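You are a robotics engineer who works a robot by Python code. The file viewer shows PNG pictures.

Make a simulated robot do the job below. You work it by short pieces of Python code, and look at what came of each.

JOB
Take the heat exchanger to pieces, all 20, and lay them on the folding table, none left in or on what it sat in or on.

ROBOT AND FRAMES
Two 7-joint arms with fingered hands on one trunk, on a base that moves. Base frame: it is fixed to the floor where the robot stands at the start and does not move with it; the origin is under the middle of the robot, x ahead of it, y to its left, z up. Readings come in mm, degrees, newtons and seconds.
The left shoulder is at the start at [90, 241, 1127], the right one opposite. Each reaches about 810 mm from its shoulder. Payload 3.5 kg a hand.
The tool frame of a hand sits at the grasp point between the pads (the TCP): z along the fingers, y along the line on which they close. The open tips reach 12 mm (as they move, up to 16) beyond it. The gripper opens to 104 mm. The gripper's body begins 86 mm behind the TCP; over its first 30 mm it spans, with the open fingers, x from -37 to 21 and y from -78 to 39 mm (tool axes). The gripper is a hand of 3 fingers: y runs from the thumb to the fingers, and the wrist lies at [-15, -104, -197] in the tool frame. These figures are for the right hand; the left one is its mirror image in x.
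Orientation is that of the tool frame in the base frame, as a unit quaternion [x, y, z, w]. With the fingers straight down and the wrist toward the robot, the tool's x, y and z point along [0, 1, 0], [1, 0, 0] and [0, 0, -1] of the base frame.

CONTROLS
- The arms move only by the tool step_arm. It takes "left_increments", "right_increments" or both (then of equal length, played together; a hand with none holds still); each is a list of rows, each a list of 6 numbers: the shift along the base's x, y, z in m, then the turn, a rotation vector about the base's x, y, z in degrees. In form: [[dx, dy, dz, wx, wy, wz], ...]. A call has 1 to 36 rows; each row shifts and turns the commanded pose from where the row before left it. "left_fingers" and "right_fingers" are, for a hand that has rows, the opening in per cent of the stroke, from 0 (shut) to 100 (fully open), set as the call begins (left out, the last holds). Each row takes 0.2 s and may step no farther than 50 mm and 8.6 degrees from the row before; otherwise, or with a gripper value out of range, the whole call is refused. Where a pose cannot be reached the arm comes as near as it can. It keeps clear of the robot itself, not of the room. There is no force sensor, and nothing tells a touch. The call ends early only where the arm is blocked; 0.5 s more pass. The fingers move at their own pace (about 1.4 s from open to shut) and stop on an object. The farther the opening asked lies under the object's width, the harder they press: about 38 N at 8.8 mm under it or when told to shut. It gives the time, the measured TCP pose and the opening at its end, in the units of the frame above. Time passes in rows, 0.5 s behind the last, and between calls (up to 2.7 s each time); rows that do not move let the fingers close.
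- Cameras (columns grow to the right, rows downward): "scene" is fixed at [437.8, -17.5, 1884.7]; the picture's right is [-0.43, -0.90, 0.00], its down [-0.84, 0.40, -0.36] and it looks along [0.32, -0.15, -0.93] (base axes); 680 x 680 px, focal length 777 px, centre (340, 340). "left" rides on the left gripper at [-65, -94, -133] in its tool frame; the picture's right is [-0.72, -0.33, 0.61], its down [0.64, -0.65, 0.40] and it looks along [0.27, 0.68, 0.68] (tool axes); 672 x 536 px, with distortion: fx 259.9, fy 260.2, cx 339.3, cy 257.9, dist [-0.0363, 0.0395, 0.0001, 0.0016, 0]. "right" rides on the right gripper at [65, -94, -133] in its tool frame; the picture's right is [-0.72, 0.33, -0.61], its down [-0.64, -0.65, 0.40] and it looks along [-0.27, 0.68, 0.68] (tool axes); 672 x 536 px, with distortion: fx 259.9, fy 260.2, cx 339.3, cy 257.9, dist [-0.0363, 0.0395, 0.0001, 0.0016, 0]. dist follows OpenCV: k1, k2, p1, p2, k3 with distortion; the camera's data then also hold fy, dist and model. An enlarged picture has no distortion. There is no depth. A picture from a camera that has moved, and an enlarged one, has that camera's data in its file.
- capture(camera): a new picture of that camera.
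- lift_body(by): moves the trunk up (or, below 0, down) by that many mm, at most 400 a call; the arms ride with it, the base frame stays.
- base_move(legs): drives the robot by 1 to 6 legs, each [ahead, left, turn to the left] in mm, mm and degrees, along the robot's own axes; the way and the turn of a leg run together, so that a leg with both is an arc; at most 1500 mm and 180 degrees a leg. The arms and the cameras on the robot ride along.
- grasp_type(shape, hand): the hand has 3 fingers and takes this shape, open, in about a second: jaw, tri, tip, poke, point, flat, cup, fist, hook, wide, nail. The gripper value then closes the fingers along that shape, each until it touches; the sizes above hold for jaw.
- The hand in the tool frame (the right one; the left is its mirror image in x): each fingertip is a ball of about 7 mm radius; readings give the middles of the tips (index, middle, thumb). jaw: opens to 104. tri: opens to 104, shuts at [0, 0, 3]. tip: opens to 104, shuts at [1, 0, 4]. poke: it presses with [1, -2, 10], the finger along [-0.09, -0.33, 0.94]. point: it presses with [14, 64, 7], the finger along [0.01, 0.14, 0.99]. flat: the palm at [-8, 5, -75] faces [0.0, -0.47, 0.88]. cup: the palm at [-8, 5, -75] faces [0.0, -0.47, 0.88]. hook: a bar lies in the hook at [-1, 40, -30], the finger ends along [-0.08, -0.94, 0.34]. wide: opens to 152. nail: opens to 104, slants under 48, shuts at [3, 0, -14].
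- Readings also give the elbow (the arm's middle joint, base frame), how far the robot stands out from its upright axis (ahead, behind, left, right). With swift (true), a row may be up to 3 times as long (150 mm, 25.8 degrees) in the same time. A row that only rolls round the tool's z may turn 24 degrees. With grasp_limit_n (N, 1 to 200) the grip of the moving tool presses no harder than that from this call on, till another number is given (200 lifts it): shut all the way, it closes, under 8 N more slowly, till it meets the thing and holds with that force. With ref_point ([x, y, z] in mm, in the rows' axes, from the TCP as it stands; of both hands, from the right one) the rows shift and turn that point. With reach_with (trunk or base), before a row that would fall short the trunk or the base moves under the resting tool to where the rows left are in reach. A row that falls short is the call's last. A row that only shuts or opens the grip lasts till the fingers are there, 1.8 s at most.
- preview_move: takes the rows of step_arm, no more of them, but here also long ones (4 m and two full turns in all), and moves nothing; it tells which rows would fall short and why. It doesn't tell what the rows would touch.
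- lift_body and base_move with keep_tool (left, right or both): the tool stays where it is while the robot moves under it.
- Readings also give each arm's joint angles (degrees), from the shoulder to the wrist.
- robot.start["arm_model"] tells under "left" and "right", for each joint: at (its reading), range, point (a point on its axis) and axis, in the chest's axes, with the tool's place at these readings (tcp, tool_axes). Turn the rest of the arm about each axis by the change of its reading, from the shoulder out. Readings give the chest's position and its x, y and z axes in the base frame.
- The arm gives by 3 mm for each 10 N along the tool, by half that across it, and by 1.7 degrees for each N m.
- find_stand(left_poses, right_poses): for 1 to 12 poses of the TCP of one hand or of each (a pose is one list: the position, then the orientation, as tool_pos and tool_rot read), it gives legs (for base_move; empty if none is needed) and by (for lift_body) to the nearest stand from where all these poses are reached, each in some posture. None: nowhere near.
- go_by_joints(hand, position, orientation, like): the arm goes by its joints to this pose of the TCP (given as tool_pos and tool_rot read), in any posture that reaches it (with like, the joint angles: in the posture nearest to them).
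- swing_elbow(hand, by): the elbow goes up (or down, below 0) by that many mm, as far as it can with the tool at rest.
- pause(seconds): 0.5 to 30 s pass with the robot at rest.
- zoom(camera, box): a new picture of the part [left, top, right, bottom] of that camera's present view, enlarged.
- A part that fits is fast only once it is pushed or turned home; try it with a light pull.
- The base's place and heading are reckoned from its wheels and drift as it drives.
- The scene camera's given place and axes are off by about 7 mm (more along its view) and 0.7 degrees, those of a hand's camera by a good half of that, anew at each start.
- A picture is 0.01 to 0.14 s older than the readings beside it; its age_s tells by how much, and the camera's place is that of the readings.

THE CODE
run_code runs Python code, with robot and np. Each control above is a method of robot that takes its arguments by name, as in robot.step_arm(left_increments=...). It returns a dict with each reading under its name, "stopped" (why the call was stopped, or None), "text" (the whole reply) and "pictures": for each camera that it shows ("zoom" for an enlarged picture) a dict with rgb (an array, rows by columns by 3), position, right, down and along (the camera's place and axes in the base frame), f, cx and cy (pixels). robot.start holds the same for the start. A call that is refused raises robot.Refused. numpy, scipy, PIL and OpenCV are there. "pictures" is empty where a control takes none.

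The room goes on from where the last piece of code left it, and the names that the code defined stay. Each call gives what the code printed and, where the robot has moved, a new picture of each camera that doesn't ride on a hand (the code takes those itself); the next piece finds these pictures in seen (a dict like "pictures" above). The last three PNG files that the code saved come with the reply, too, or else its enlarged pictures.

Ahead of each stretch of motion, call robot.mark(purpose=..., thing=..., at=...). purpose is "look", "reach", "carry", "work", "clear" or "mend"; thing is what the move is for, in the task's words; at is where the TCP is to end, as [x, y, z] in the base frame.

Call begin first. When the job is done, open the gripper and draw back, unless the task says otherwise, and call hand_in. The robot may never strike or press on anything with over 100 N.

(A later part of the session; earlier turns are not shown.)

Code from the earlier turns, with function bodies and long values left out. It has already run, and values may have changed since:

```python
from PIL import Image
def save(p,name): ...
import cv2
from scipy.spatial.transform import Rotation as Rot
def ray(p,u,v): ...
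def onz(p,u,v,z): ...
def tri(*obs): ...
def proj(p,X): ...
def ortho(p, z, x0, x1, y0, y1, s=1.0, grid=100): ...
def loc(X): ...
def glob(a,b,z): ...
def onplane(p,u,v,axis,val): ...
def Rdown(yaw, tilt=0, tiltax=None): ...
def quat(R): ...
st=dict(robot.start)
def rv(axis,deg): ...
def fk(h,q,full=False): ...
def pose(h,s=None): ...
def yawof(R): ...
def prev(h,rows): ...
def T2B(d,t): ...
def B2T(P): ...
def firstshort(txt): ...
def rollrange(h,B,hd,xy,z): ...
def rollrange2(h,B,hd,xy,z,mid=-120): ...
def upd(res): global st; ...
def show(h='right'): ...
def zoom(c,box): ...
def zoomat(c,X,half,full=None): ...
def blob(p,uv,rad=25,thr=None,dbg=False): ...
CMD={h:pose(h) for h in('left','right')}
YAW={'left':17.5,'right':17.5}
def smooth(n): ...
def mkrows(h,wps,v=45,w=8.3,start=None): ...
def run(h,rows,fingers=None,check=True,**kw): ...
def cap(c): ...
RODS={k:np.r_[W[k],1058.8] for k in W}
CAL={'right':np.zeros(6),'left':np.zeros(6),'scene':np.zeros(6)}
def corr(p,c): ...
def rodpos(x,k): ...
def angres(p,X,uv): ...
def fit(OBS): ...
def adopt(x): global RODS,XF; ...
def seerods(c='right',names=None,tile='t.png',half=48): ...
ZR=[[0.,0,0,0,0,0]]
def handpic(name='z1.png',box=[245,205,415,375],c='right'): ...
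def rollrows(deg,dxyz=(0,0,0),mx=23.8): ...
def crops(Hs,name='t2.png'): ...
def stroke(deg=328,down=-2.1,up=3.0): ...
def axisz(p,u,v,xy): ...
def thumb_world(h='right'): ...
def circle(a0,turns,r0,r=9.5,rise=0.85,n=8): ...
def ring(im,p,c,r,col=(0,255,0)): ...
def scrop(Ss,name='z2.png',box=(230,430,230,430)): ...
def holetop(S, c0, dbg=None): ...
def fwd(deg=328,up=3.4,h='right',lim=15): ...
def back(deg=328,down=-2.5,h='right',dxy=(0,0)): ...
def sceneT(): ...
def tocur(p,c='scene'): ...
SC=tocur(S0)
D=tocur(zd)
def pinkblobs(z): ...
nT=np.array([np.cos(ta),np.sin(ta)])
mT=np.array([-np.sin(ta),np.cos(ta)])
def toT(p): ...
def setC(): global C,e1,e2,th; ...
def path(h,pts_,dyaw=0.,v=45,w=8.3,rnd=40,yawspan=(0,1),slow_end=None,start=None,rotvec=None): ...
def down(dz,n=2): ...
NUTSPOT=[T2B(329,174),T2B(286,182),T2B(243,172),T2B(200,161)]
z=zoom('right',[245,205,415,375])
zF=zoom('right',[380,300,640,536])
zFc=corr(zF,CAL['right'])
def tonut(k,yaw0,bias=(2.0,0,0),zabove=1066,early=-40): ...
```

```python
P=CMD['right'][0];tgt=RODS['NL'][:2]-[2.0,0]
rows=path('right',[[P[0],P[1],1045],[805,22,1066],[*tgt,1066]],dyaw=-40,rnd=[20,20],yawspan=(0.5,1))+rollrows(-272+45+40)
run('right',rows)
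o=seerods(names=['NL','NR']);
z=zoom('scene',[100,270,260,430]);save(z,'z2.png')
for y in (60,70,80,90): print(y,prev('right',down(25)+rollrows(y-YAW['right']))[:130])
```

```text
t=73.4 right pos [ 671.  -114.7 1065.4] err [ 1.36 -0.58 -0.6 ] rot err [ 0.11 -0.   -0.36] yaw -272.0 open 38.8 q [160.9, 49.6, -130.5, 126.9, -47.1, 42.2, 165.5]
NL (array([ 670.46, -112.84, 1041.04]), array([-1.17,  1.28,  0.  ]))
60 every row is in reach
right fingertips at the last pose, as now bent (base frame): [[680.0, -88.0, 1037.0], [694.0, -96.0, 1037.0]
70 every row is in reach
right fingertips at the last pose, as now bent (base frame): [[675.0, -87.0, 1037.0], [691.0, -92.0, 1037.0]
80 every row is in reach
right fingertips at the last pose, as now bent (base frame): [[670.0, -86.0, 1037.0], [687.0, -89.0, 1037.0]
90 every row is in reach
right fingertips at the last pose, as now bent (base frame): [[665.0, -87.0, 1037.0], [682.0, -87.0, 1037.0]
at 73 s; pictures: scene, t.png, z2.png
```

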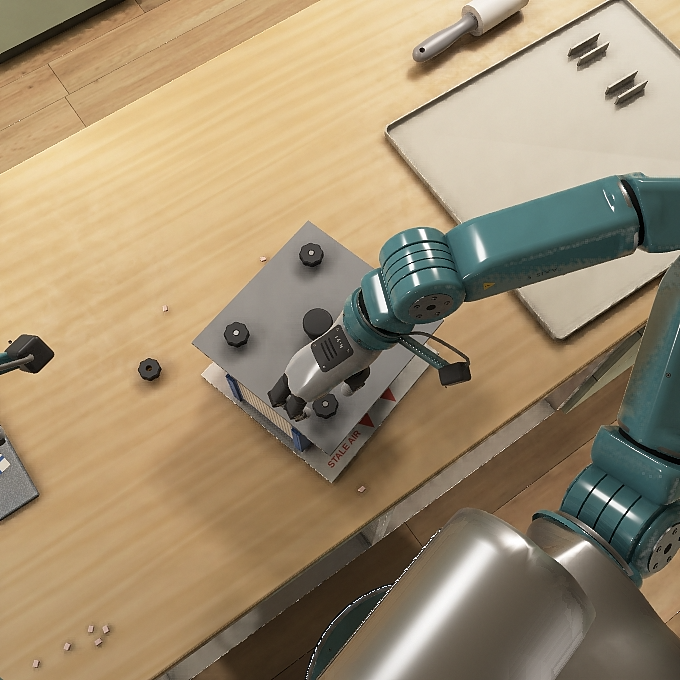

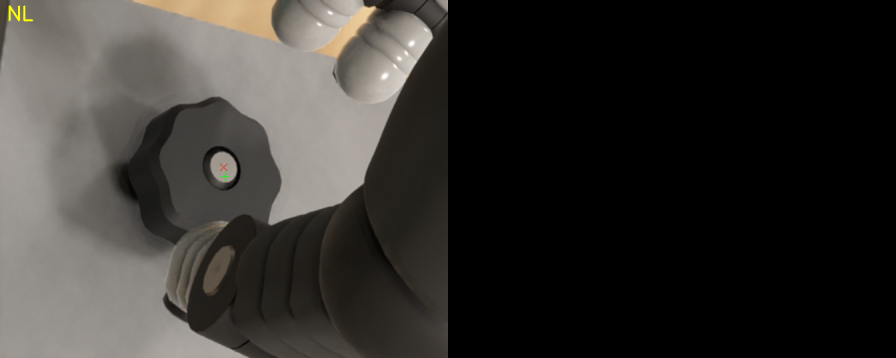

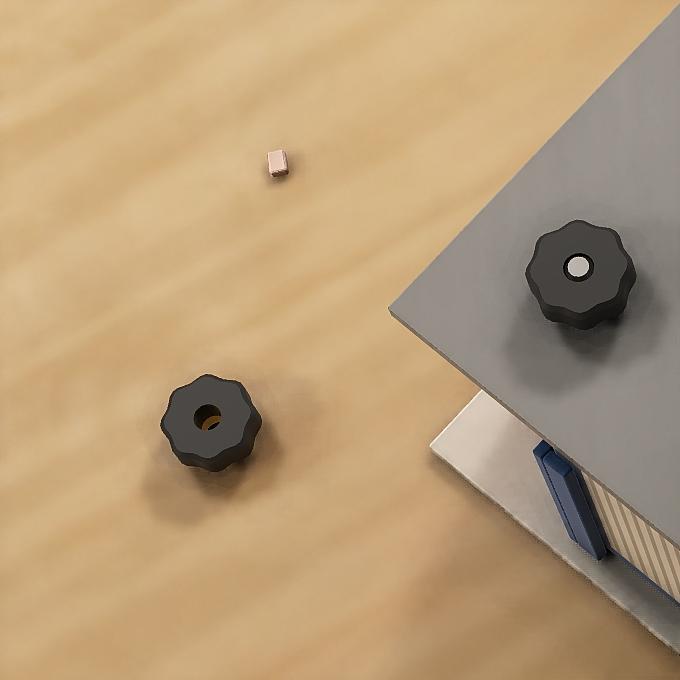

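```python
NUTBOX={}
def nutbox(k):
    u,v=proj(SC,RODS[k]);return [int(u-56),int(v-56),int(u-56)+113,int(v-56)+113]
def nutrise(k):
    S=zoom('scene',nutbox(k));c=proj(tocur(S),RODS[k]);t=holetop(S,c);return S,c,t
def tile(ims,name,cols=3):
    while len(ims)%cols: ims=ims+[ims[0]*0]
    Image.fromarray(np.vstack([np.hstack(ims[i:i+cols]) for i in range(0,len(ims),cols)])).save(name)
def gam(im): return np.clip(255*(np.asarray(im)/255)**0.6,0,255).astype(np.uint8)
def look(k):
    S,c,t=nutrise(k);x,y=int(c[0]),int(c[1]);Hh=zoom('right',[245,205,415,375])
    print(k,'bore top',round(float(t[0]-c[1]),1),st['right_fingertips'])
    return np.vstack([cv2.resize(gam(S['rgb'][y-100:y+100,x-100:x+100]),(400,400),interpolation=cv2.INTER_CUBIC),cv2.resize(gam(Hh['rgb'][220:390,230:400]),(400,400),interpolation=cv2.INTER_CUBIC)])
T=[look('NL')]
run('right',[[0,0.0005,-0.015,0,0,0],[0,0,-0.010,0,0,0]],fingers=38)
robot.mark(purpose='work',thing='near left nut',at=[*map(float,RODS['NL'][:2]),1045])
run('right',ZR+rollrows(356,(0,0,1.5)),fingers=0,grasp_limit_n=20)
T.append(look('NL'))
back(356,-0.5);fwd(356,1.5)
T.append(look('NL'));tile(T,'t.png')
```

```text
NL bore top -22.9 [[5.9, 27.3, 4.2], [-11.8, 26.5, 4.4], [0.2, -28.6, 3.6]]
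t=74.1 right pos [ 671.2 -112.3 1040.3] err [ 1.56  1.32 -0.7 ] rot err [-0.   -0.23 -0.13] yaw -272.0 open 38.8 q [156.7, 50.8, -129.4, 129.1, -53.4, 40.3, 168.9]
t=78.5 right pos [ 671.3 -114.4 1043.3] err [ 1.66 -0.78  0.8 ] rot err [ 0.46  0.09 -0.14] yaw 84.0 open 17.5 q [122.5, 58.6, -89.6, 130.4, -73.9, 59.7, -172.2]
NL bore top -24.4 [[7.8, 17.4, 5.7], [-10.8, 14.8, 2.8], [-0.1, -19.4, 2.8]]
t=82.5 right pos [ 672.2 -112.6 1042.5] err [2.56 1.02 0.5 ] rot err [ 0.23  0.23 -0.13] yaw -272.0 open 40.0 q [162.2, 47.5, -136.4, 128.5, -45.7, 36.7, 162.3]
t=86.5 right pos [ 672.6 -113.3 1044.1] err [2.96 0.32 0.6 ] rot err [ 0.34 -0.02 -0.03] yaw 84.0 open 19.2 q [124.3, 58.2, -90.2, 129.9, -72.8, 59.8, -172.5]
NL bore top -26.3 [[5.9, 17.0, 4.3], [-12.3, 13.2, 2.9], [0.9, -19.9, 2.1]]
at 86 s; pictures: scene, t.png
```

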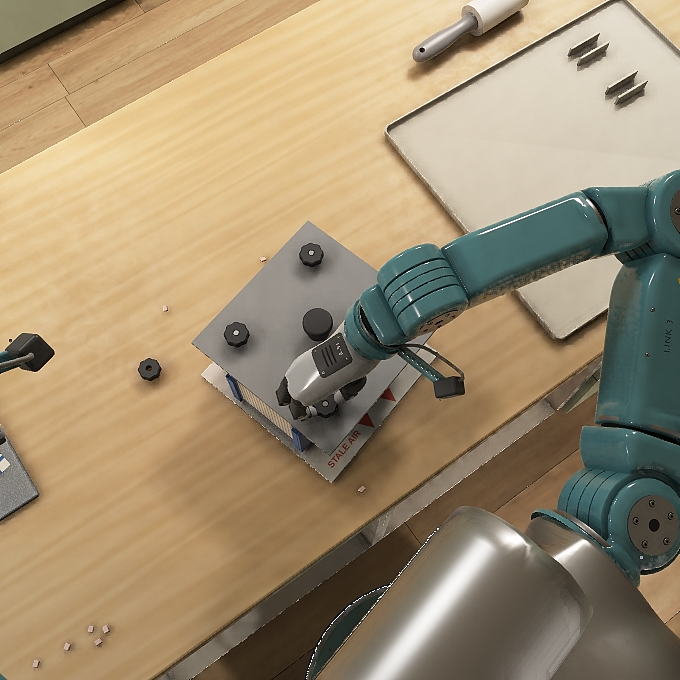

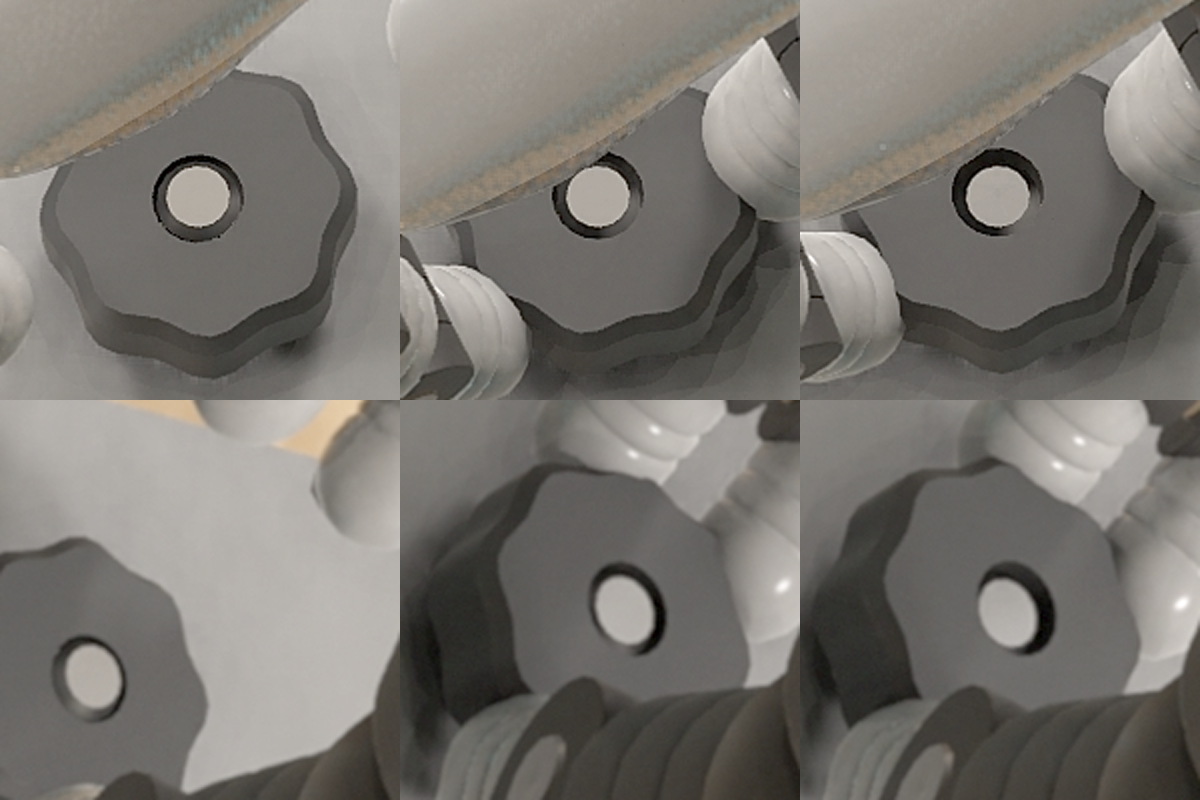

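```python
back(358,-0.5,dxy=(-0.8,0));fwd(356,1.5)
T=[look('NL')]
back(356,-0.8);fwd(356,3.5)
T.append(look('NL'));tile(T,'t.png',2)
```

```text
t=90.5 right pos [ 671.6 -112.  1045.6] err [2.76 1.62 2.6 ] rot err [ 0.35  0.1  -0.08] yaw -274.0 open 39.8 q [165.7, 45.6, -139.5, 129.4, -44.2, 34.2, 163.2]
t=94.5 right pos [ 671.1 -113.2 1045.5] err [2.26 0.42 1.  ] rot err [ 0.32 -0.37 -0.09] yaw 82.0 open 22.0 q [125.6, 58.3, -91.0, 131.0, -74.2, 59.6, -169.3]
NL bore top -20.9 [[6.7, 17.2, 3.2], [-10.3, 15.2, 3.6], [1.1, -18.2, 2.6]]
t=98.3 right pos [ 671.9 -114.9 1044. ] err [ 3.06 -1.28  0.3 ] rot err [ 0.23 -0.01 -0.31] yaw -274.0 open 39.8 q [162.4, 48.1, -135.7, 129.7, -49.4, 36.5, 167.8]
t=102.3 right pos [ 672.  -114.1 1046.4] err [ 3.16 -0.48 -0.8 ] rot err [ 0.1  -0.24 -0.09] yaw 82.0 open 20.8 q [125.7, 58.2, -91.0, 130.7, -74.0, 59.9, -169.3]
NL bore top -29.0 [[7.0, 17.2, 3.7], [-12.3, 14.1, 4.8], [0.6, -20.5, 3.3]]
at 102 s; pictures: scene, t.png
```

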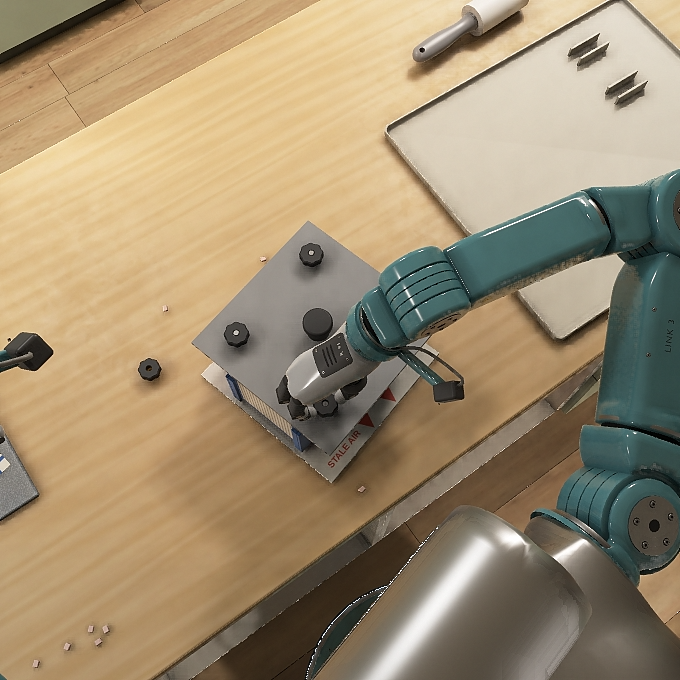

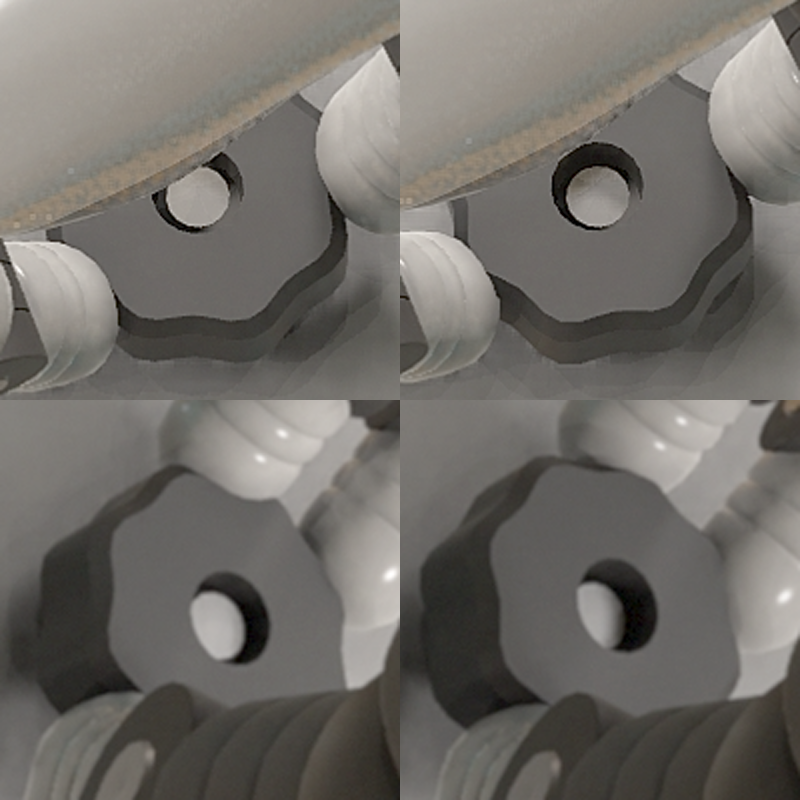

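```python
back(354,-2.3,dxy=(-0.5,0));fwd(240,4.0)
T.append(look('NL'));tile(T,'t.png',3)
```

```text
t=106.2 right pos [ 670.  -113.  1043.5] err [ 1.66  0.62 -1.4 ] rot err [ 0.34 -0.01 -0.24] yaw -272.0 open 40.6 q [161.4, 48.4, -134.7, 128.9, -47.6, 37.5, 164.5]
t=109.1 right pos [ 670.9 -114.5 1047.5] err [ 2.56 -0.88 -1.4 ] rot err [-0.21  0.14 -0.17] yaw -32.0 open 20.5 q [146.9, 20.2, -106.6, 126.2, -74.6, 98.7, -35.6]
NL bore top -60.0 [[5.9, 18.7, 4.5], [-11.0, 15.9, 4.0], [0.2, -17.5, 2.0]]
at 109 s; pictures: scene, t.png
```

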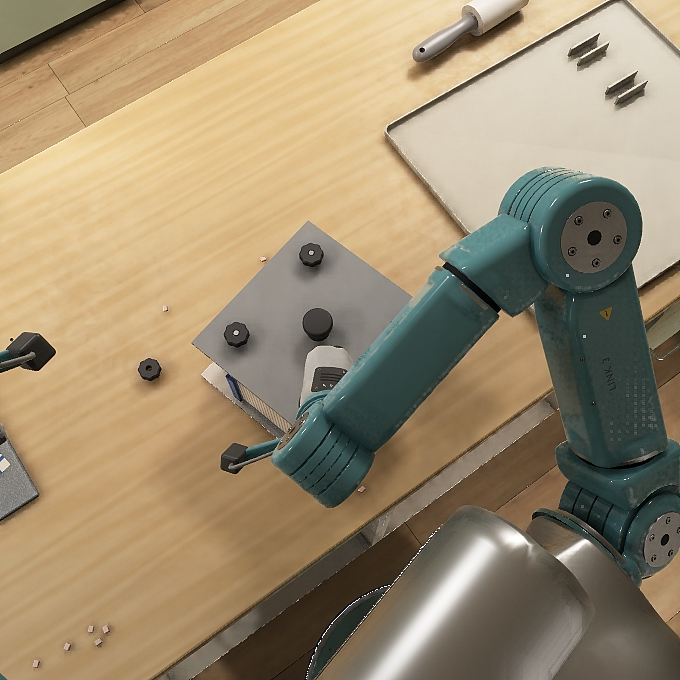

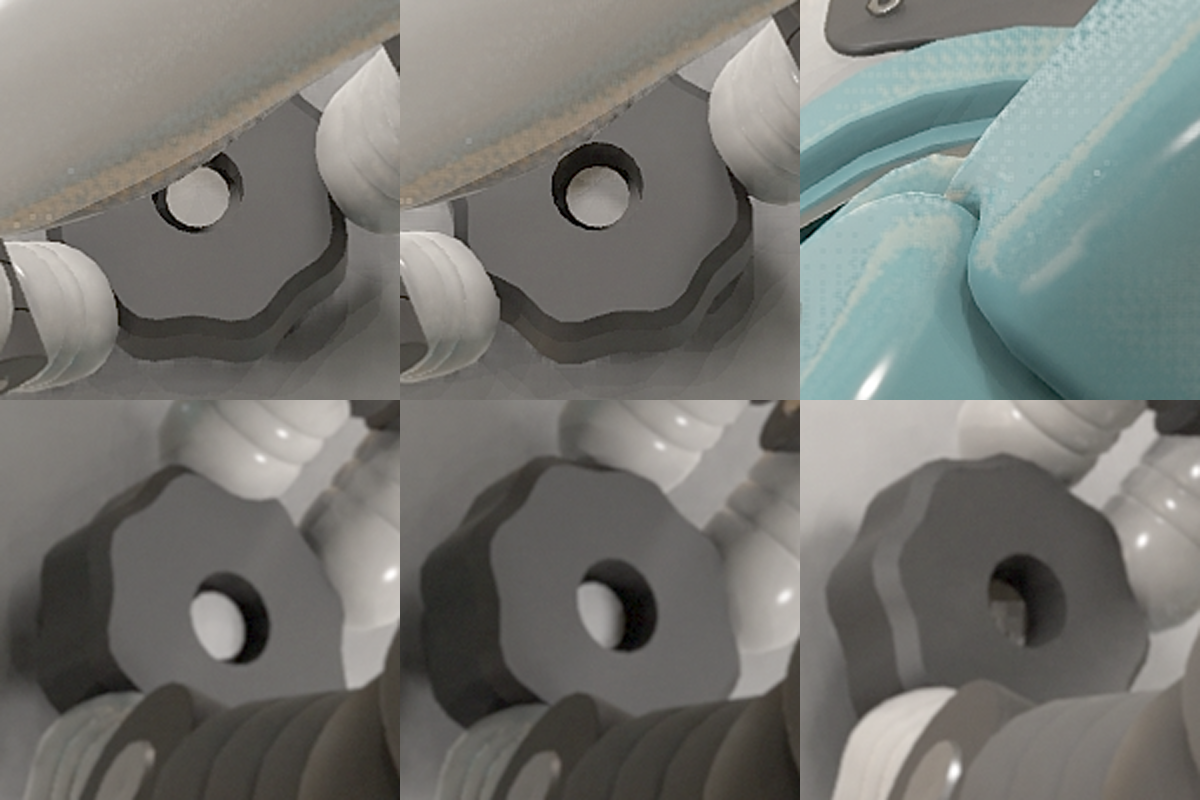

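```python
run('right',rollrows(112,(0,0,0.8)))
T.append(look('NL'));tile(T[1:],'t.png',3)
```

```text
t=110.8 right pos [ 671.4 -113.9 1049.3] err [ 3.06 -0.28 -0.4 ] rot err [ 0.47  0.07 -0.16] yaw 80.0 open 20.5 q [127.4, 58.2, -92.2, 131.2, -74.4, 59.2, -166.6]
NL bore top -29.4 [[6.8, 16.9, 3.8], [-11.0, 15.5, 3.6], [-0.3, -17.9, 3.3]]
at 111 s; pictures: scene, t.png
```

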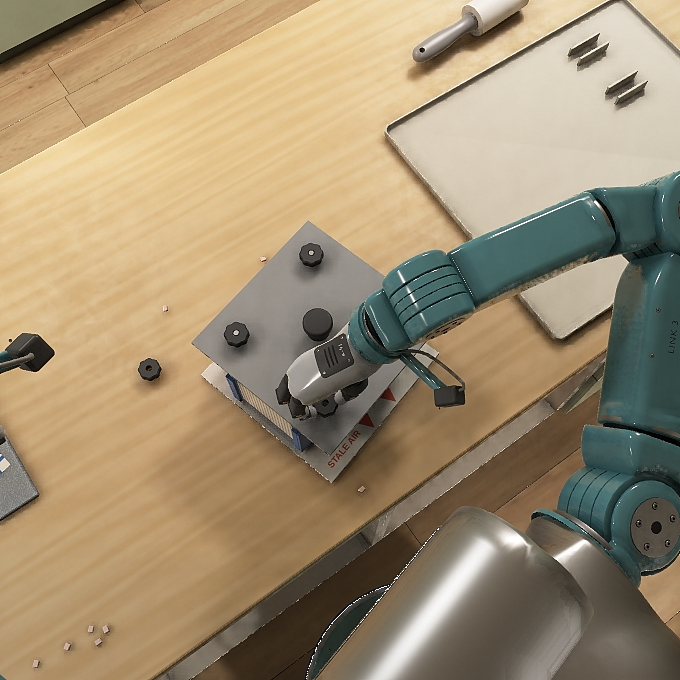

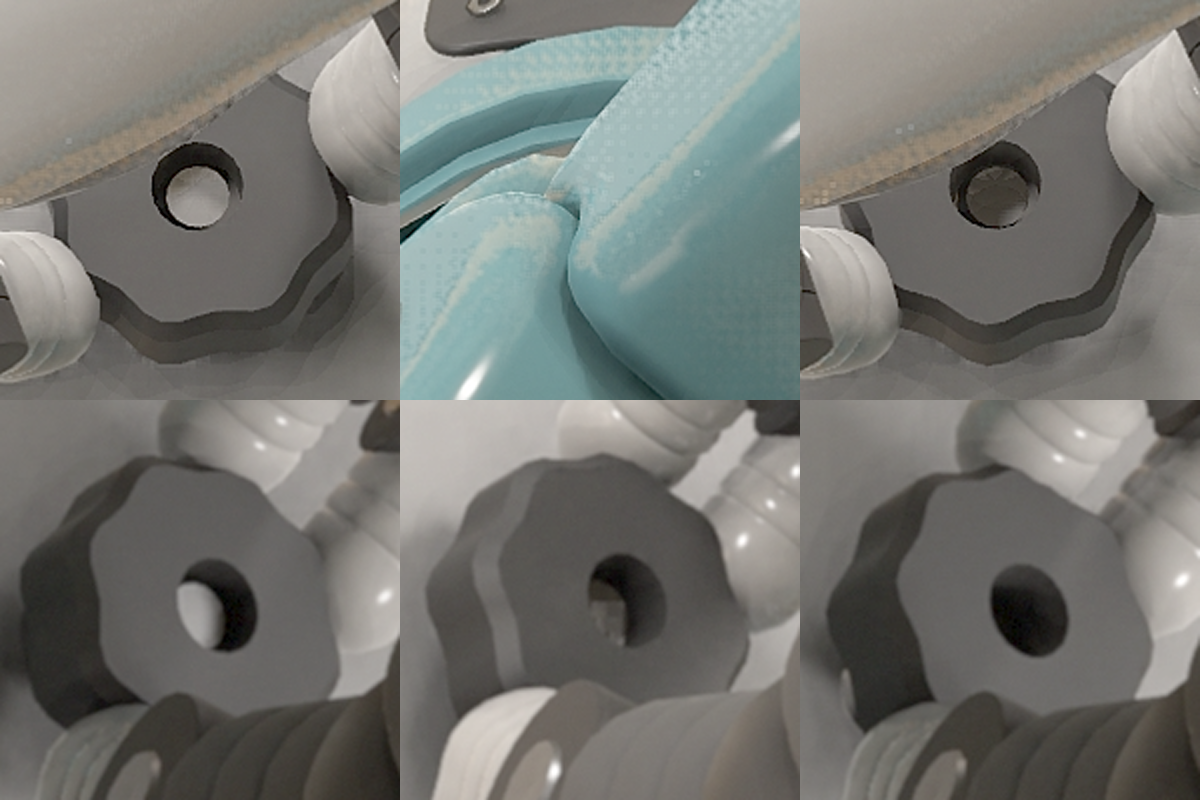

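```python
robot.mark(purpose='carry',thing='near left nut',at=[*map(float,NUTSPOT[1]),915])
run('right',[[0,0,0.002,0,0,0],[0,0,0.003,0,0,0]])
T.append(look('NL'));tile(T[2:],'t.png',3)
```

```text
t=111.6 right pos [ 671.3 -113.1 1054.7] err [2.96 0.52 0.  ] rot err [ 0.24  0.09 -0.05] yaw 80.0 open 20.5 q [127.7, 57.9, -91.7, 130.6, -73.5, 59.9, -166.9]
NL bore top -35.9 [[6.8, 16.9, 3.8], [-11.0, 15.5, 3.6], [0.5, -19.9, 3.2]]
at 112 s; pictures: scene, t.png
```

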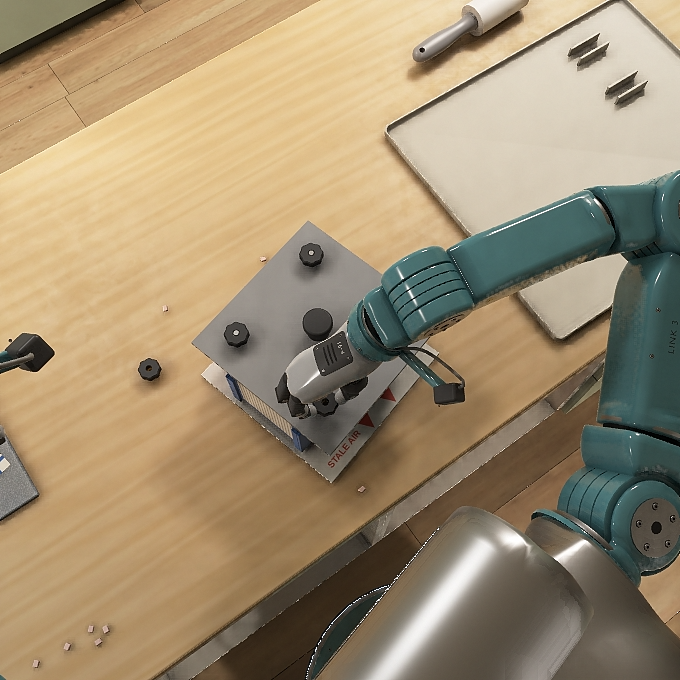

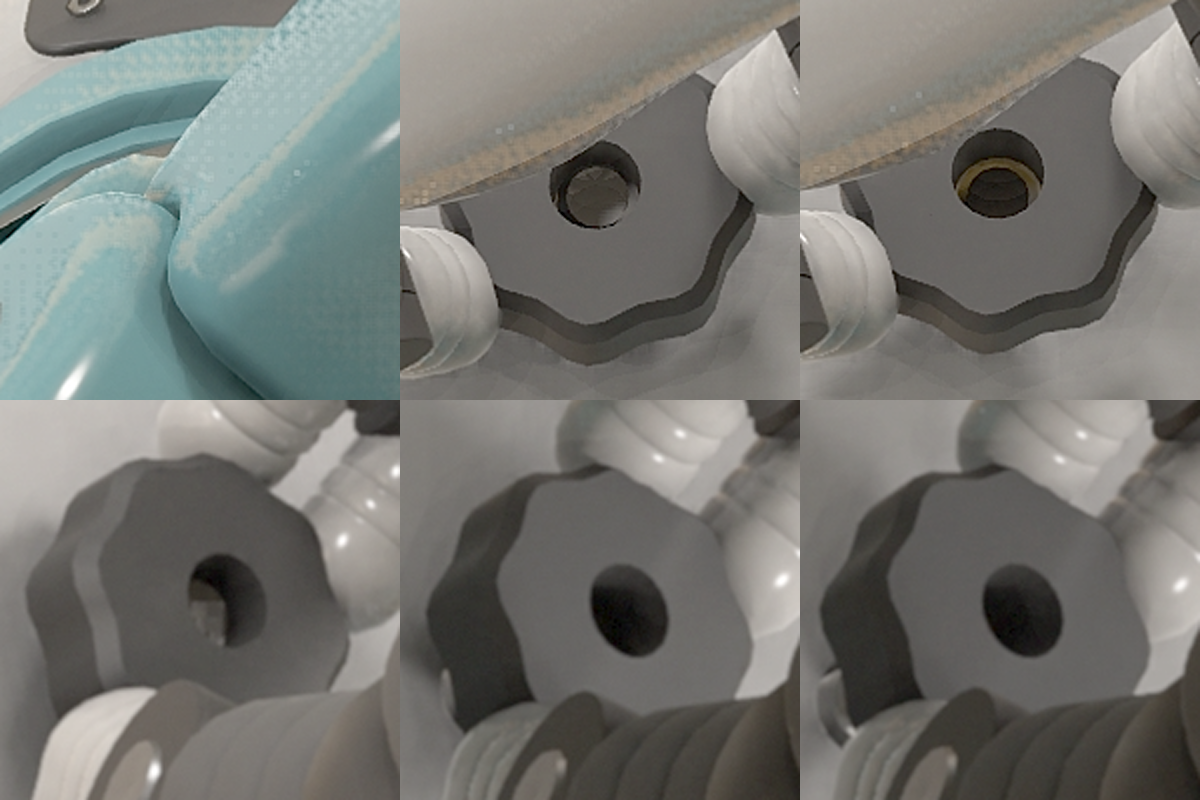

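```python
NUTSPOT=[T2B(329,174),T2B(281,184),T2B(236,166),T2B(195,188)]
p=NUTSPOT[1];P=CMD['right'][0]
rows=[[0,0,0.008,0,0,0]]+path('right',[[P[0],P[1],1076],[730,25,1070],[*p,1010],[*p,926]],dyaw=-130,rnd=[10,40,40],yawspan=(0.0,0.95),start=P+[0,0,8])
rows+=[[0,0,-0.007,0,0,0],[0,0,-0.004,0,0,0]]
print(len(rows),p)
run('right',rows)
handpic();print(st['right_fingertips'],st['right_elbow'])
```

```text
20 [802.54  64.82]
t=115.9 right pos [805.7  64.5 916.6] err [ 3.16 -0.32  1.6 ] rot err [ 0.08 -0.22 -0.33] yaw -50.0 open 20.8 q [105.4, -13.7, -101.2, 52.1, -107.3, 107.8, -50.1]
[[6.8, 16.9, 3.8], [-10.6, 14.8, 4.0], [0.6, -18.6, 2.9]] [661.0, -135.6, 1139.1]
at 116 s; pictures: scene, z1.png
```

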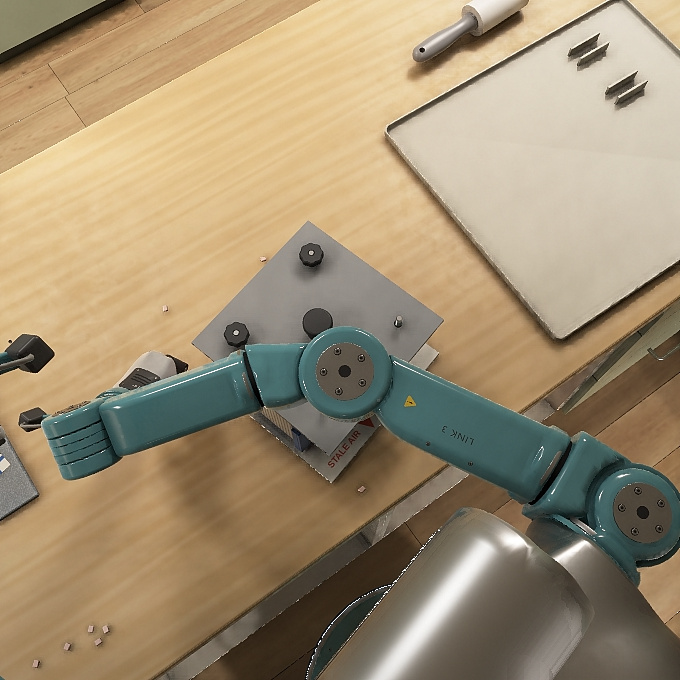

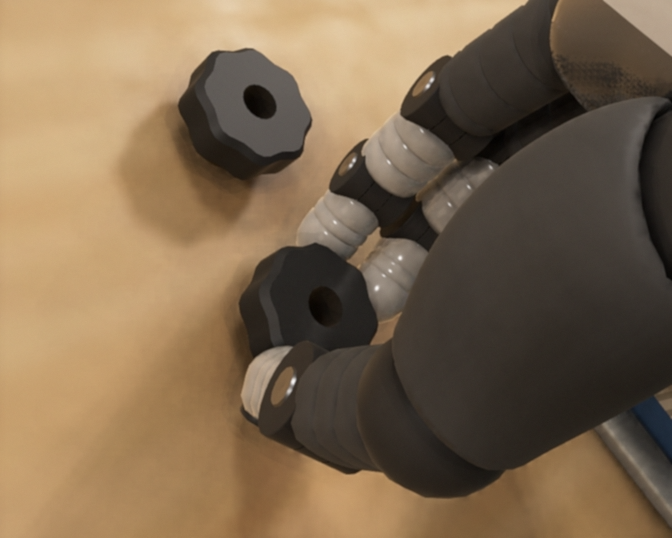

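```python
robot.mark(purpose='clear',thing='near left nut',at=[805,64,1015])
run('right',[[0,0,0.0002,0,0,0]]*2,fingers=36,check=False)
res=upd(robot.lift_body(by=100));print(res['text'])
def sync(h):
    P,R=pose(h);y=yawof(R);y+=360*round((YAW[h]-y)/360);YAW[h]=y;CMD[h]=(P,R)
sync('right');sync('left')
def tonut(k,yaw0,bias=(2.0,0),early=-30):
    tgt=RODS[k][:2]-np.array(bias);P=CMD['right'][0]
    r1=path('right',[[P[0],P[1],1068],[*tgt,1068]],dyaw=early,rnd=[20],yawspan=(0.2,1))
    return r1+rollrows(yaw0-YAW['right']-early)
for y0 in (-265,-275,-285,-295):
    print(y0,prev('right',tonut('FL',y0))[:200])
```

```text
t=117.4 right pos [804.7  63.4 914.3] err [ 2.16 -1.42 -1.1 ] rot err [-0.07 -0.15 -0.3 ] yaw -50.0 open 37.8 q [105.3, -13.6, -101.3, 52.2, -107.2, 107.7, -50.3]
clock: 119.2
left_tool_pos: [745.0, 177.5, 1406.1]
left_tool_rot: [0.591, 0.807, 0.0, 0.0]
left_opening: 103.2
left_shape: jaw
left_fingertips: [[-5.7, 57.6, 2.5], [10.9, 58.9, 4.4], [0.3, -59.2, 2.4]]
left_joint angles: [123.0, 7.6, -44.9, 51.5, 51.7, -115.0, 30.9]
left_elbow: [485.1, 231.3, 1380.2]
right_tool_pos: [805.4, 66.4, 1013.4]
right_tool_rot: [0.94, 0.34, 0.0, 0.001]
right_opening: 37.8
right_shape: jaw
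right_fingertips: [[6.1, 23.9, 3.5], [-11.2, 25.7, 3.6], [0.1, -27.7, 3.4]]
right_joint angles: [101.2, -21.0, -110.1, 34.5, -101.0, 101.0, -60.0]
right_elbow: [605.3, -115.0, 1239.3]
trunk travel left (down, up): [-325.0, 429.0]
robot x, y, heading: [258.3, -112.8, 17.5]
stands out: [627.0, 240.0, 337.0, 309.0]
chest position: [297.0, -102.4, 1229.1]
chest axes: [[0.9478, 0.2994, -0.1097], [-0.3012, 0.9536, 0.0001], [0.1046, 0.033, 0.994]]
-265 right hand would fall short: row 7, 8, 9, 10 (row 7: joint 3, 6 at its end (1 is at the shoulder); short by 1.0 mm and 7.0 degrees; another posture of the arm reaches the last pose; with reach_with th
-275 right hand would fall short: row 7, 8, 9, 10 (row 7: joint 3, 6 at its end (1 is at the shoulder); short by 1.0 mm and 4.0 degrees; another posture of the arm reaches the last pose; with reach_with th
-285 right hand would fall short: row 7, 8, 9, 10 (row 7: joint 3, 6 at its end (1 is at the shoulder); short by 1.0 mm and 6.0 degrees; another posture of the arm reaches the last pose; with reach_with th
-295 right hand would fall short: row 7, 8, 9, 10 (row 7: joint 3, 6 at its end (1 is at the shoulder); short by 1.0 mm and 4.0 degrees; another posture of the arm reaches the last pose; with reach_with th
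at 119 s; pictures: scene
```

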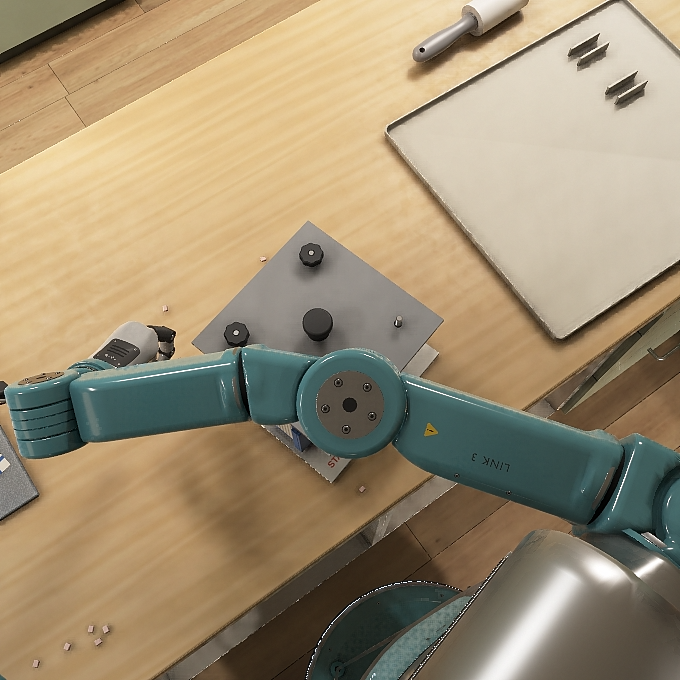

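```python
def basepose(): 
    b=st['robot x, y, heading'];return np.array(b[:2],float),float(b[2])
def equiv(X,Bn,hn):
    # where point X would have to be now, to stand as it does from the new base pose
    B0,h0=basepose();Rz=Rot.from_euler('z',h0-hn,degrees=True)
    return np.r_[B0,0]+Rz.apply(np.array(X,float)-np.r_[Bn,0])
def rr3(k,Bn,hn,mid=-100):
    B0,h0=basepose();X=equiv(np.r_[RODS[k][:2],1042],Bn,hn);P=CMD['right'][0];out=[]
    for sgn in (1,-1):
        rows=[[*map(float,(X-P)/1000),0,0,0],[0,0,0,0,0,mid+(h0-hn)-YAW['right']]]+[[0,0,0,0,0,sgn*10]]*22
        kk,why=firstshort(prev('right',rows));out.append(None if kk in(1,2) else mid+sgn*10*((kk or 25)-3))
    return out
B0,h0=basepose();print(B2T(B0))
for dd,dt,dh in ((0,0,0),(15,0,0),(0,0,6),(15,0,6),(15,15,8),(15,0,10),(15,25,10)):
    Bn=B0+dd*nT+dt*mT
    print(dd,dt,dh,{k:rr3(k,Bn,h0+dh) for k in('FL','FR')})
```

```text
[-284.01   91.73]
0 0 0 {'FL': [70, -120], 'FR': [50, -140]}
15 0 0 {'FL': [70, -290], 'FR': [50, -300]}
0 0 6 {'FL': [70, -290], 'FR': [50, -300]}
15 0 6 {'FL': [70, -280], 'FR': [50, -300]}
15 15 8 {'FL': [70, -280], 'FR': [50, -300]}
15 0 10 {'FL': [70, -280], 'FR': [50, -300]}
15 25 10 {'FL': [70, -280], 'FR': [50, -300]}
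at 119 s; pictures: scene
```

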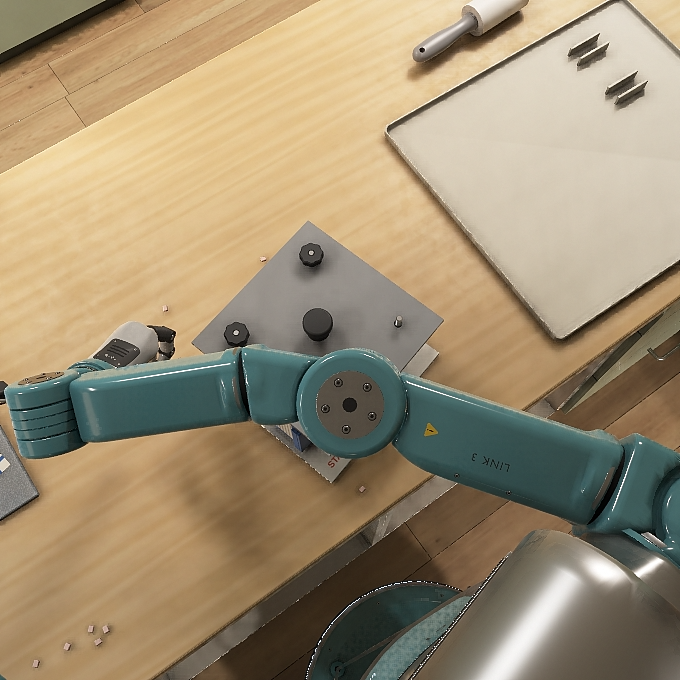

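```python
robot.mark(purpose='reach',thing='far left nut',at=[*map(float,RODS['FL'][:2]),1041])
res=upd(robot.base_move(legs=[[0,0,9.0]]));sync('right');sync('left');show()
for y0 in (-265,-275,-285):
    print(y0,prev('right',tonut('FL',y0))[:200])
run('right',tonut('FL',-275))
o=seerods();save(cap('right'),'r.png')
for y in (50,60,70,80): print(y,prev('right',down(27)+rollrows(y-YAW['right']))[:130])
```

```text
t=120.6 right pos [ 769.   146.4 1014.1] yaw -41.2 z [0.001, -0.002, -1.0] open 37.8 q [101.2, -20.9, -110.1, 34.5, -101.1, 101.0, -60.0] base [262.2, -115.7, 26.3]
-265 every row is in reach
right fingertips at the last pose, as now bent (base frame): [[788.0, -30.0, 1064.0], [805.0, -29.0, 1064.0], [799.0, -83.0, 1065.0]]
-275 every row is in reach
right fingertips at the last pose, as now bent (base frame): [[793.0, -29.0, 1064.0], [810.0, -31.0, 1064.0], [794.0, -83.0, 1065.0]]
-285 every row is in reach
right fingertips at the last pose, as now bent (base frame): [[797.0, -29.0, 1064.0], [814.0, -34.0, 1064.0], [789.0, -82.0, 1065.0]]
t=124.3 right pos [ 795.9  -55.4 1069.3] err [0.95 0.76 1.3 ] rot err [ 0.12 -0.07 -0.16] yaw -275.0 open 37.7 q [136.5, 44.1, -139.3, 102.6, -45.9, 33.1, 150.0]
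NL None
FL (array([ 796.95,  -58.1 , 1041.04]), array([-0.  , -1.94,  0.  ]))
50 every row is in reach
right fingertips at the last pose, as now bent (base frame): [[808.0, -32.0, 1037.0], [821.0, -43.0, 1037.0]
60 every row is in reach
right fingertips at the last pose, as now bent (base frame): [[804.0, -30.0, 1037.0], [819.0, -39.0, 1037.0]
70 every row is in reach
right fingertips at the last pose, as now bent (base frame): [[800.0, -29.0, 1037.0], [816.0, -35.0, 1037.0]
80 right hand would fall short: row 17 (row 17: joint 7 at its end (1 is at the shoulder); short by 1.0 mm and 7.0 degrees; another p
at 124 s; pictures: scene, t.png, r.png
```

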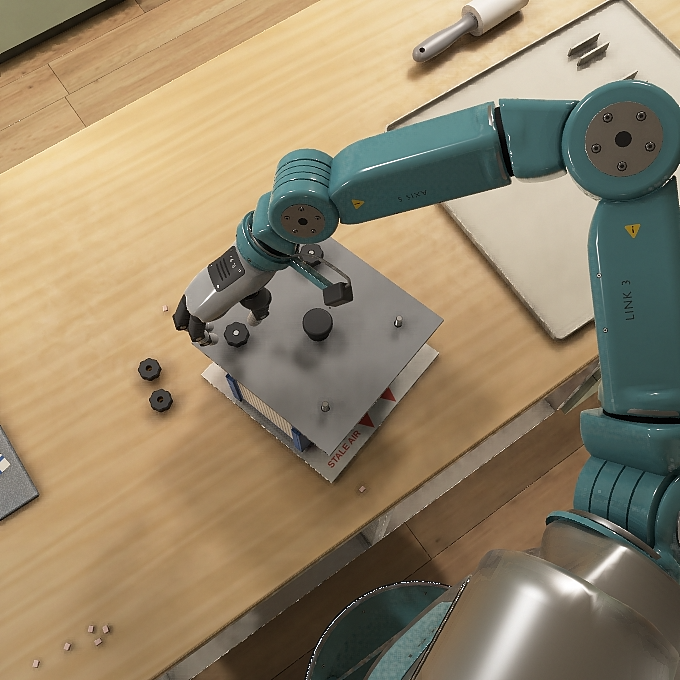

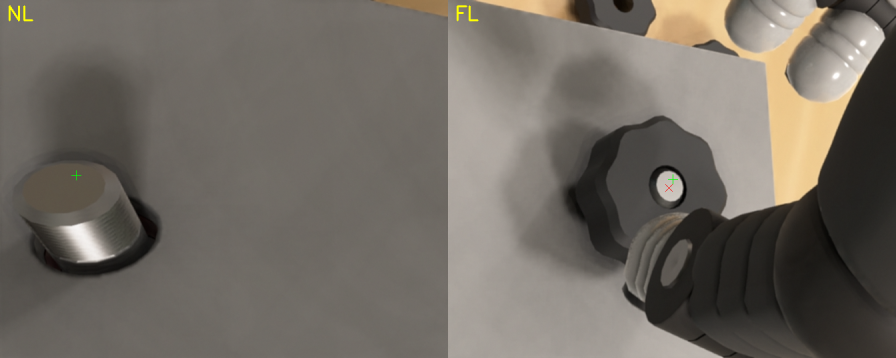

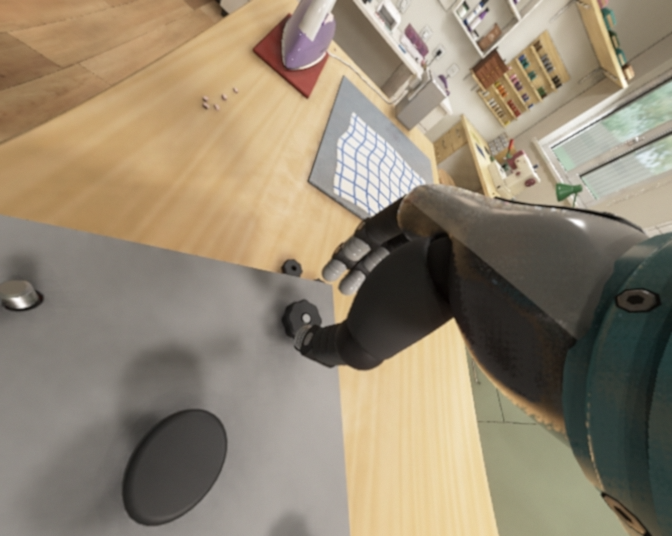

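```python
T=[look('FL')]
run('right',[[0,-0.0017,-0.016,0,0,-6],[0,0,-0.011,0,0,-4]],fingers=38)
robot.mark(purpose='work',thing='far left nut',at=[797,-58,1046])
run('right',ZR+rollrows(352,(0,0,1.5)),fingers=0,grasp_limit_n=20)
T.append(look('FL'))
for i in range(3):
    back(352,-0.5);fwd(352,1.5 if i<2 else 3.0);T.append(look('FL'))
tile(T[1:],'t.png',4)
```

```text
FL bore top -20.6 [[6.1, 25.9, 3.6], [-11.2, 25.7, 3.6], [0.1, -27.7, 3.4]]
t=125.2 right pos [ 795.5  -57.7 1041.6] err [0.55 0.16 0.6 ] rot err [ 0.24 -0.09 -0.17] yaw -285.0 open 39.4 q [139.6, 40.6, -147.8, 107.6, -54.4, 21.8, 167.2]
t=129.7 right pos [ 796.1  -57.4 1042.7] err [1.15 0.46 0.2 ] rot err [ 0.19 -0.32  0.16] yaw 67.0 open 20.1 q [126.0, 51.4, -125.7, 111.0, -88.3, 36.9, -161.9]
FL bore top -22.9 [[5.7, 16.2, 4.7], [-10.8, 14.6, 3.3], [-1.4, -19.0, 1.2]]
t=134.0 right pos [ 795.1  -58.9 1042. ] err [ 0.15 -1.04  0.  ] rot err [ 0.11 -0.18 -0.17] yaw -285.0 open 40.5 q [139.2, 41.0, -147.2, 107.8, -56.3, 22.2, 168.6]
t=138.2 right pos [ 798.4  -57.7 1045.4] err [3.45 0.16 1.9 ] rot err [ 0.12 -0.07  0.16] yaw 67.0 open 18.8 q [124.0, 52.0, -123.2, 110.4, -88.5, 38.4, -162.6]
FL bore top -24.9 [[7.1, 17.2, 5.0], [-10.7, 14.6, 3.6], [0.0, -19.9, 3.8]]
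t=142.5 right pos [ 796.3  -56.4 1044. ] err [1.35 1.46 1.  ] rot err [-0.12 -0.15  0.07] yaw -285.0 open 40.5 q [139.8, 40.4, -147.7, 107.7, -54.7, 22.1, 167.5]
t=146.4 right pos [ 797.4  -58.6 1045.2] err [ 2.45 -0.74  0.7 ] rot err [ 0.1  -0.19 -0.07] yaw 67.0 open 21.0 q [124.0, 52.4, -122.9, 110.8, -89.1, 38.7, -161.9]
FL bore top -26.8 [[6.2, 17.8, 4.2], [-12.0, 14.3, 2.9], [-0.4, -17.1, 1.5]]
t=150.5 right pos [ 797.6  -56.6 1045. ] err [2.65 1.26 1.  ] rot err [ 0.01 -0.06 -0.06] yaw -285.0 open 40.1 q [139.2, 40.5, -147.2, 107.0, -54.4, 22.6, 167.1]
t=154.4 right pos [ 798.1  -58.1 1047.3] err [ 3.15 -0.24  0.3 ] rot err [-0.06 -0.39  0.63] yaw 67.0 open 19.9 q [124.4, 52.2, -122.9, 110.7, -88.3, 39.0, -163.1]
FL bore top -28.8 [[5.0, 18.0, 3.9], [-11.3, 14.8, 2.8], [0.2, -18.9, 1.9]]
at 154 s; pictures: scene, t.png
```

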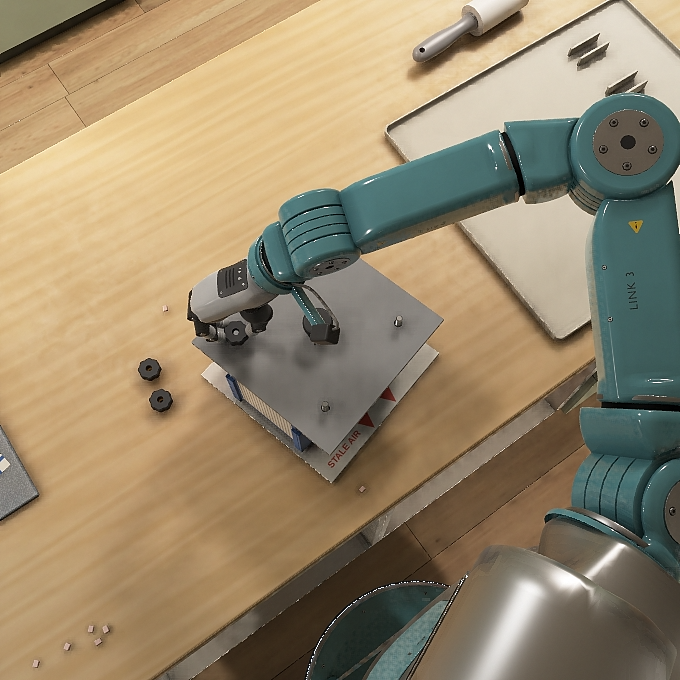

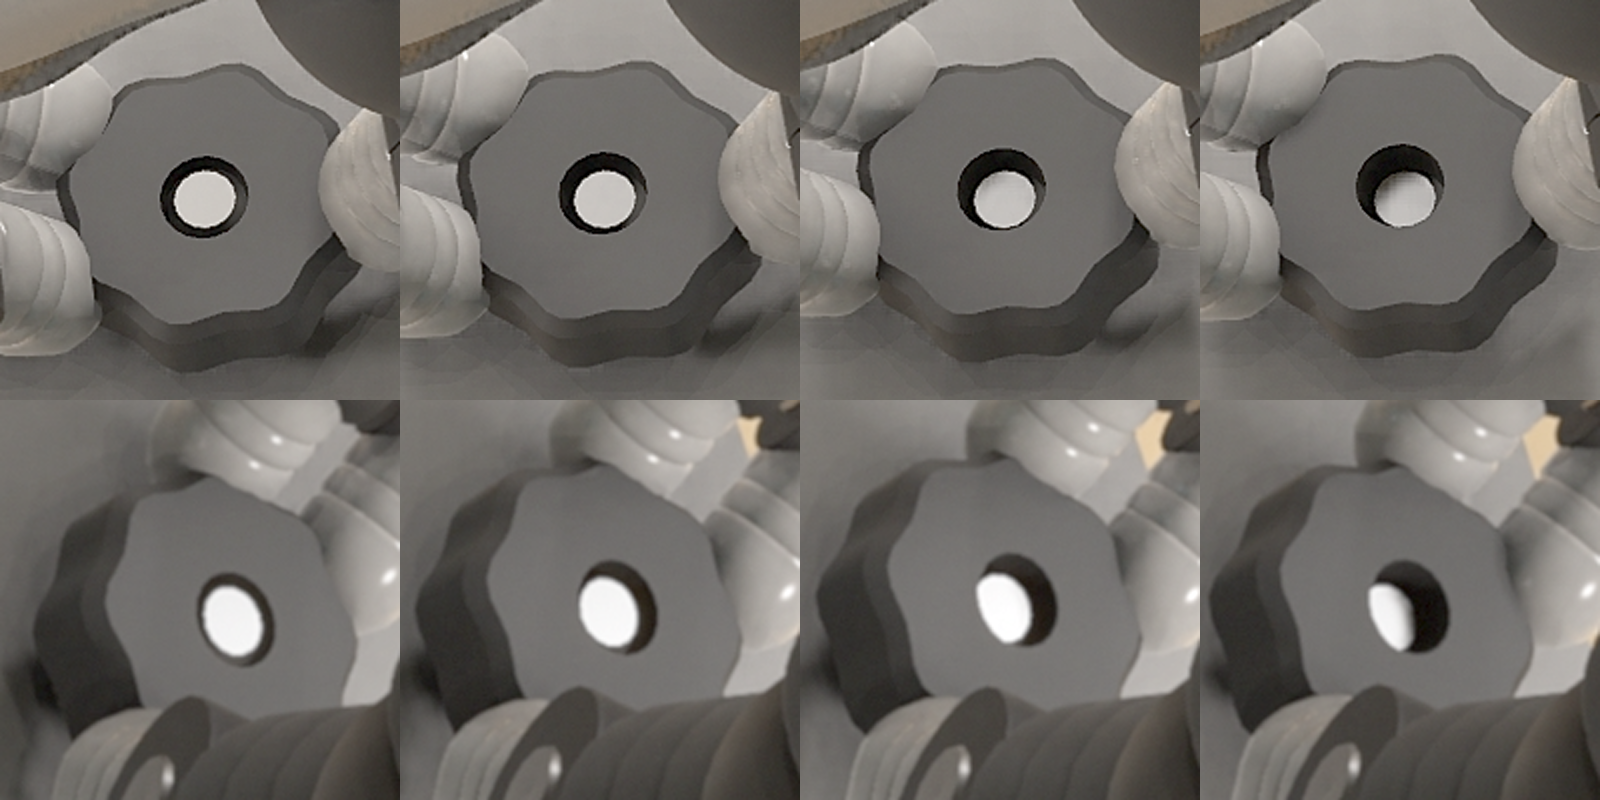

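```python
back(352,-2.0,dxy=(-1.0,0));fwd(354,4.5)
T.append(look('FL'));tile(T[-2:],'t.png',2)
```

```text
t=158.5 right pos [ 794.7  -57.1 1047.9] err [0.75 0.76 2.9 ] rot err [ 0.03  0.06 -0.17] yaw -285.0 open 41.4 q [139.7, 40.6, -147.6, 107.6, -54.6, 22.3, 167.6]
t=162.8 right pos [ 796.   -57.5 1052.5] err [2.05 0.36 3.  ] rot err [0.14 0.04 0.02] yaw 69.0 open 22.0 q [124.8, 52.4, -122.2, 110.2, -85.1, 39.5, -166.6]
FL bore top -30.1 [[6.5, 17.0, 4.5], [-12.1, 14.1, 2.7], [-1.1, -18.8, 2.9]]
at 163 s; pictures: scene, t.png
```

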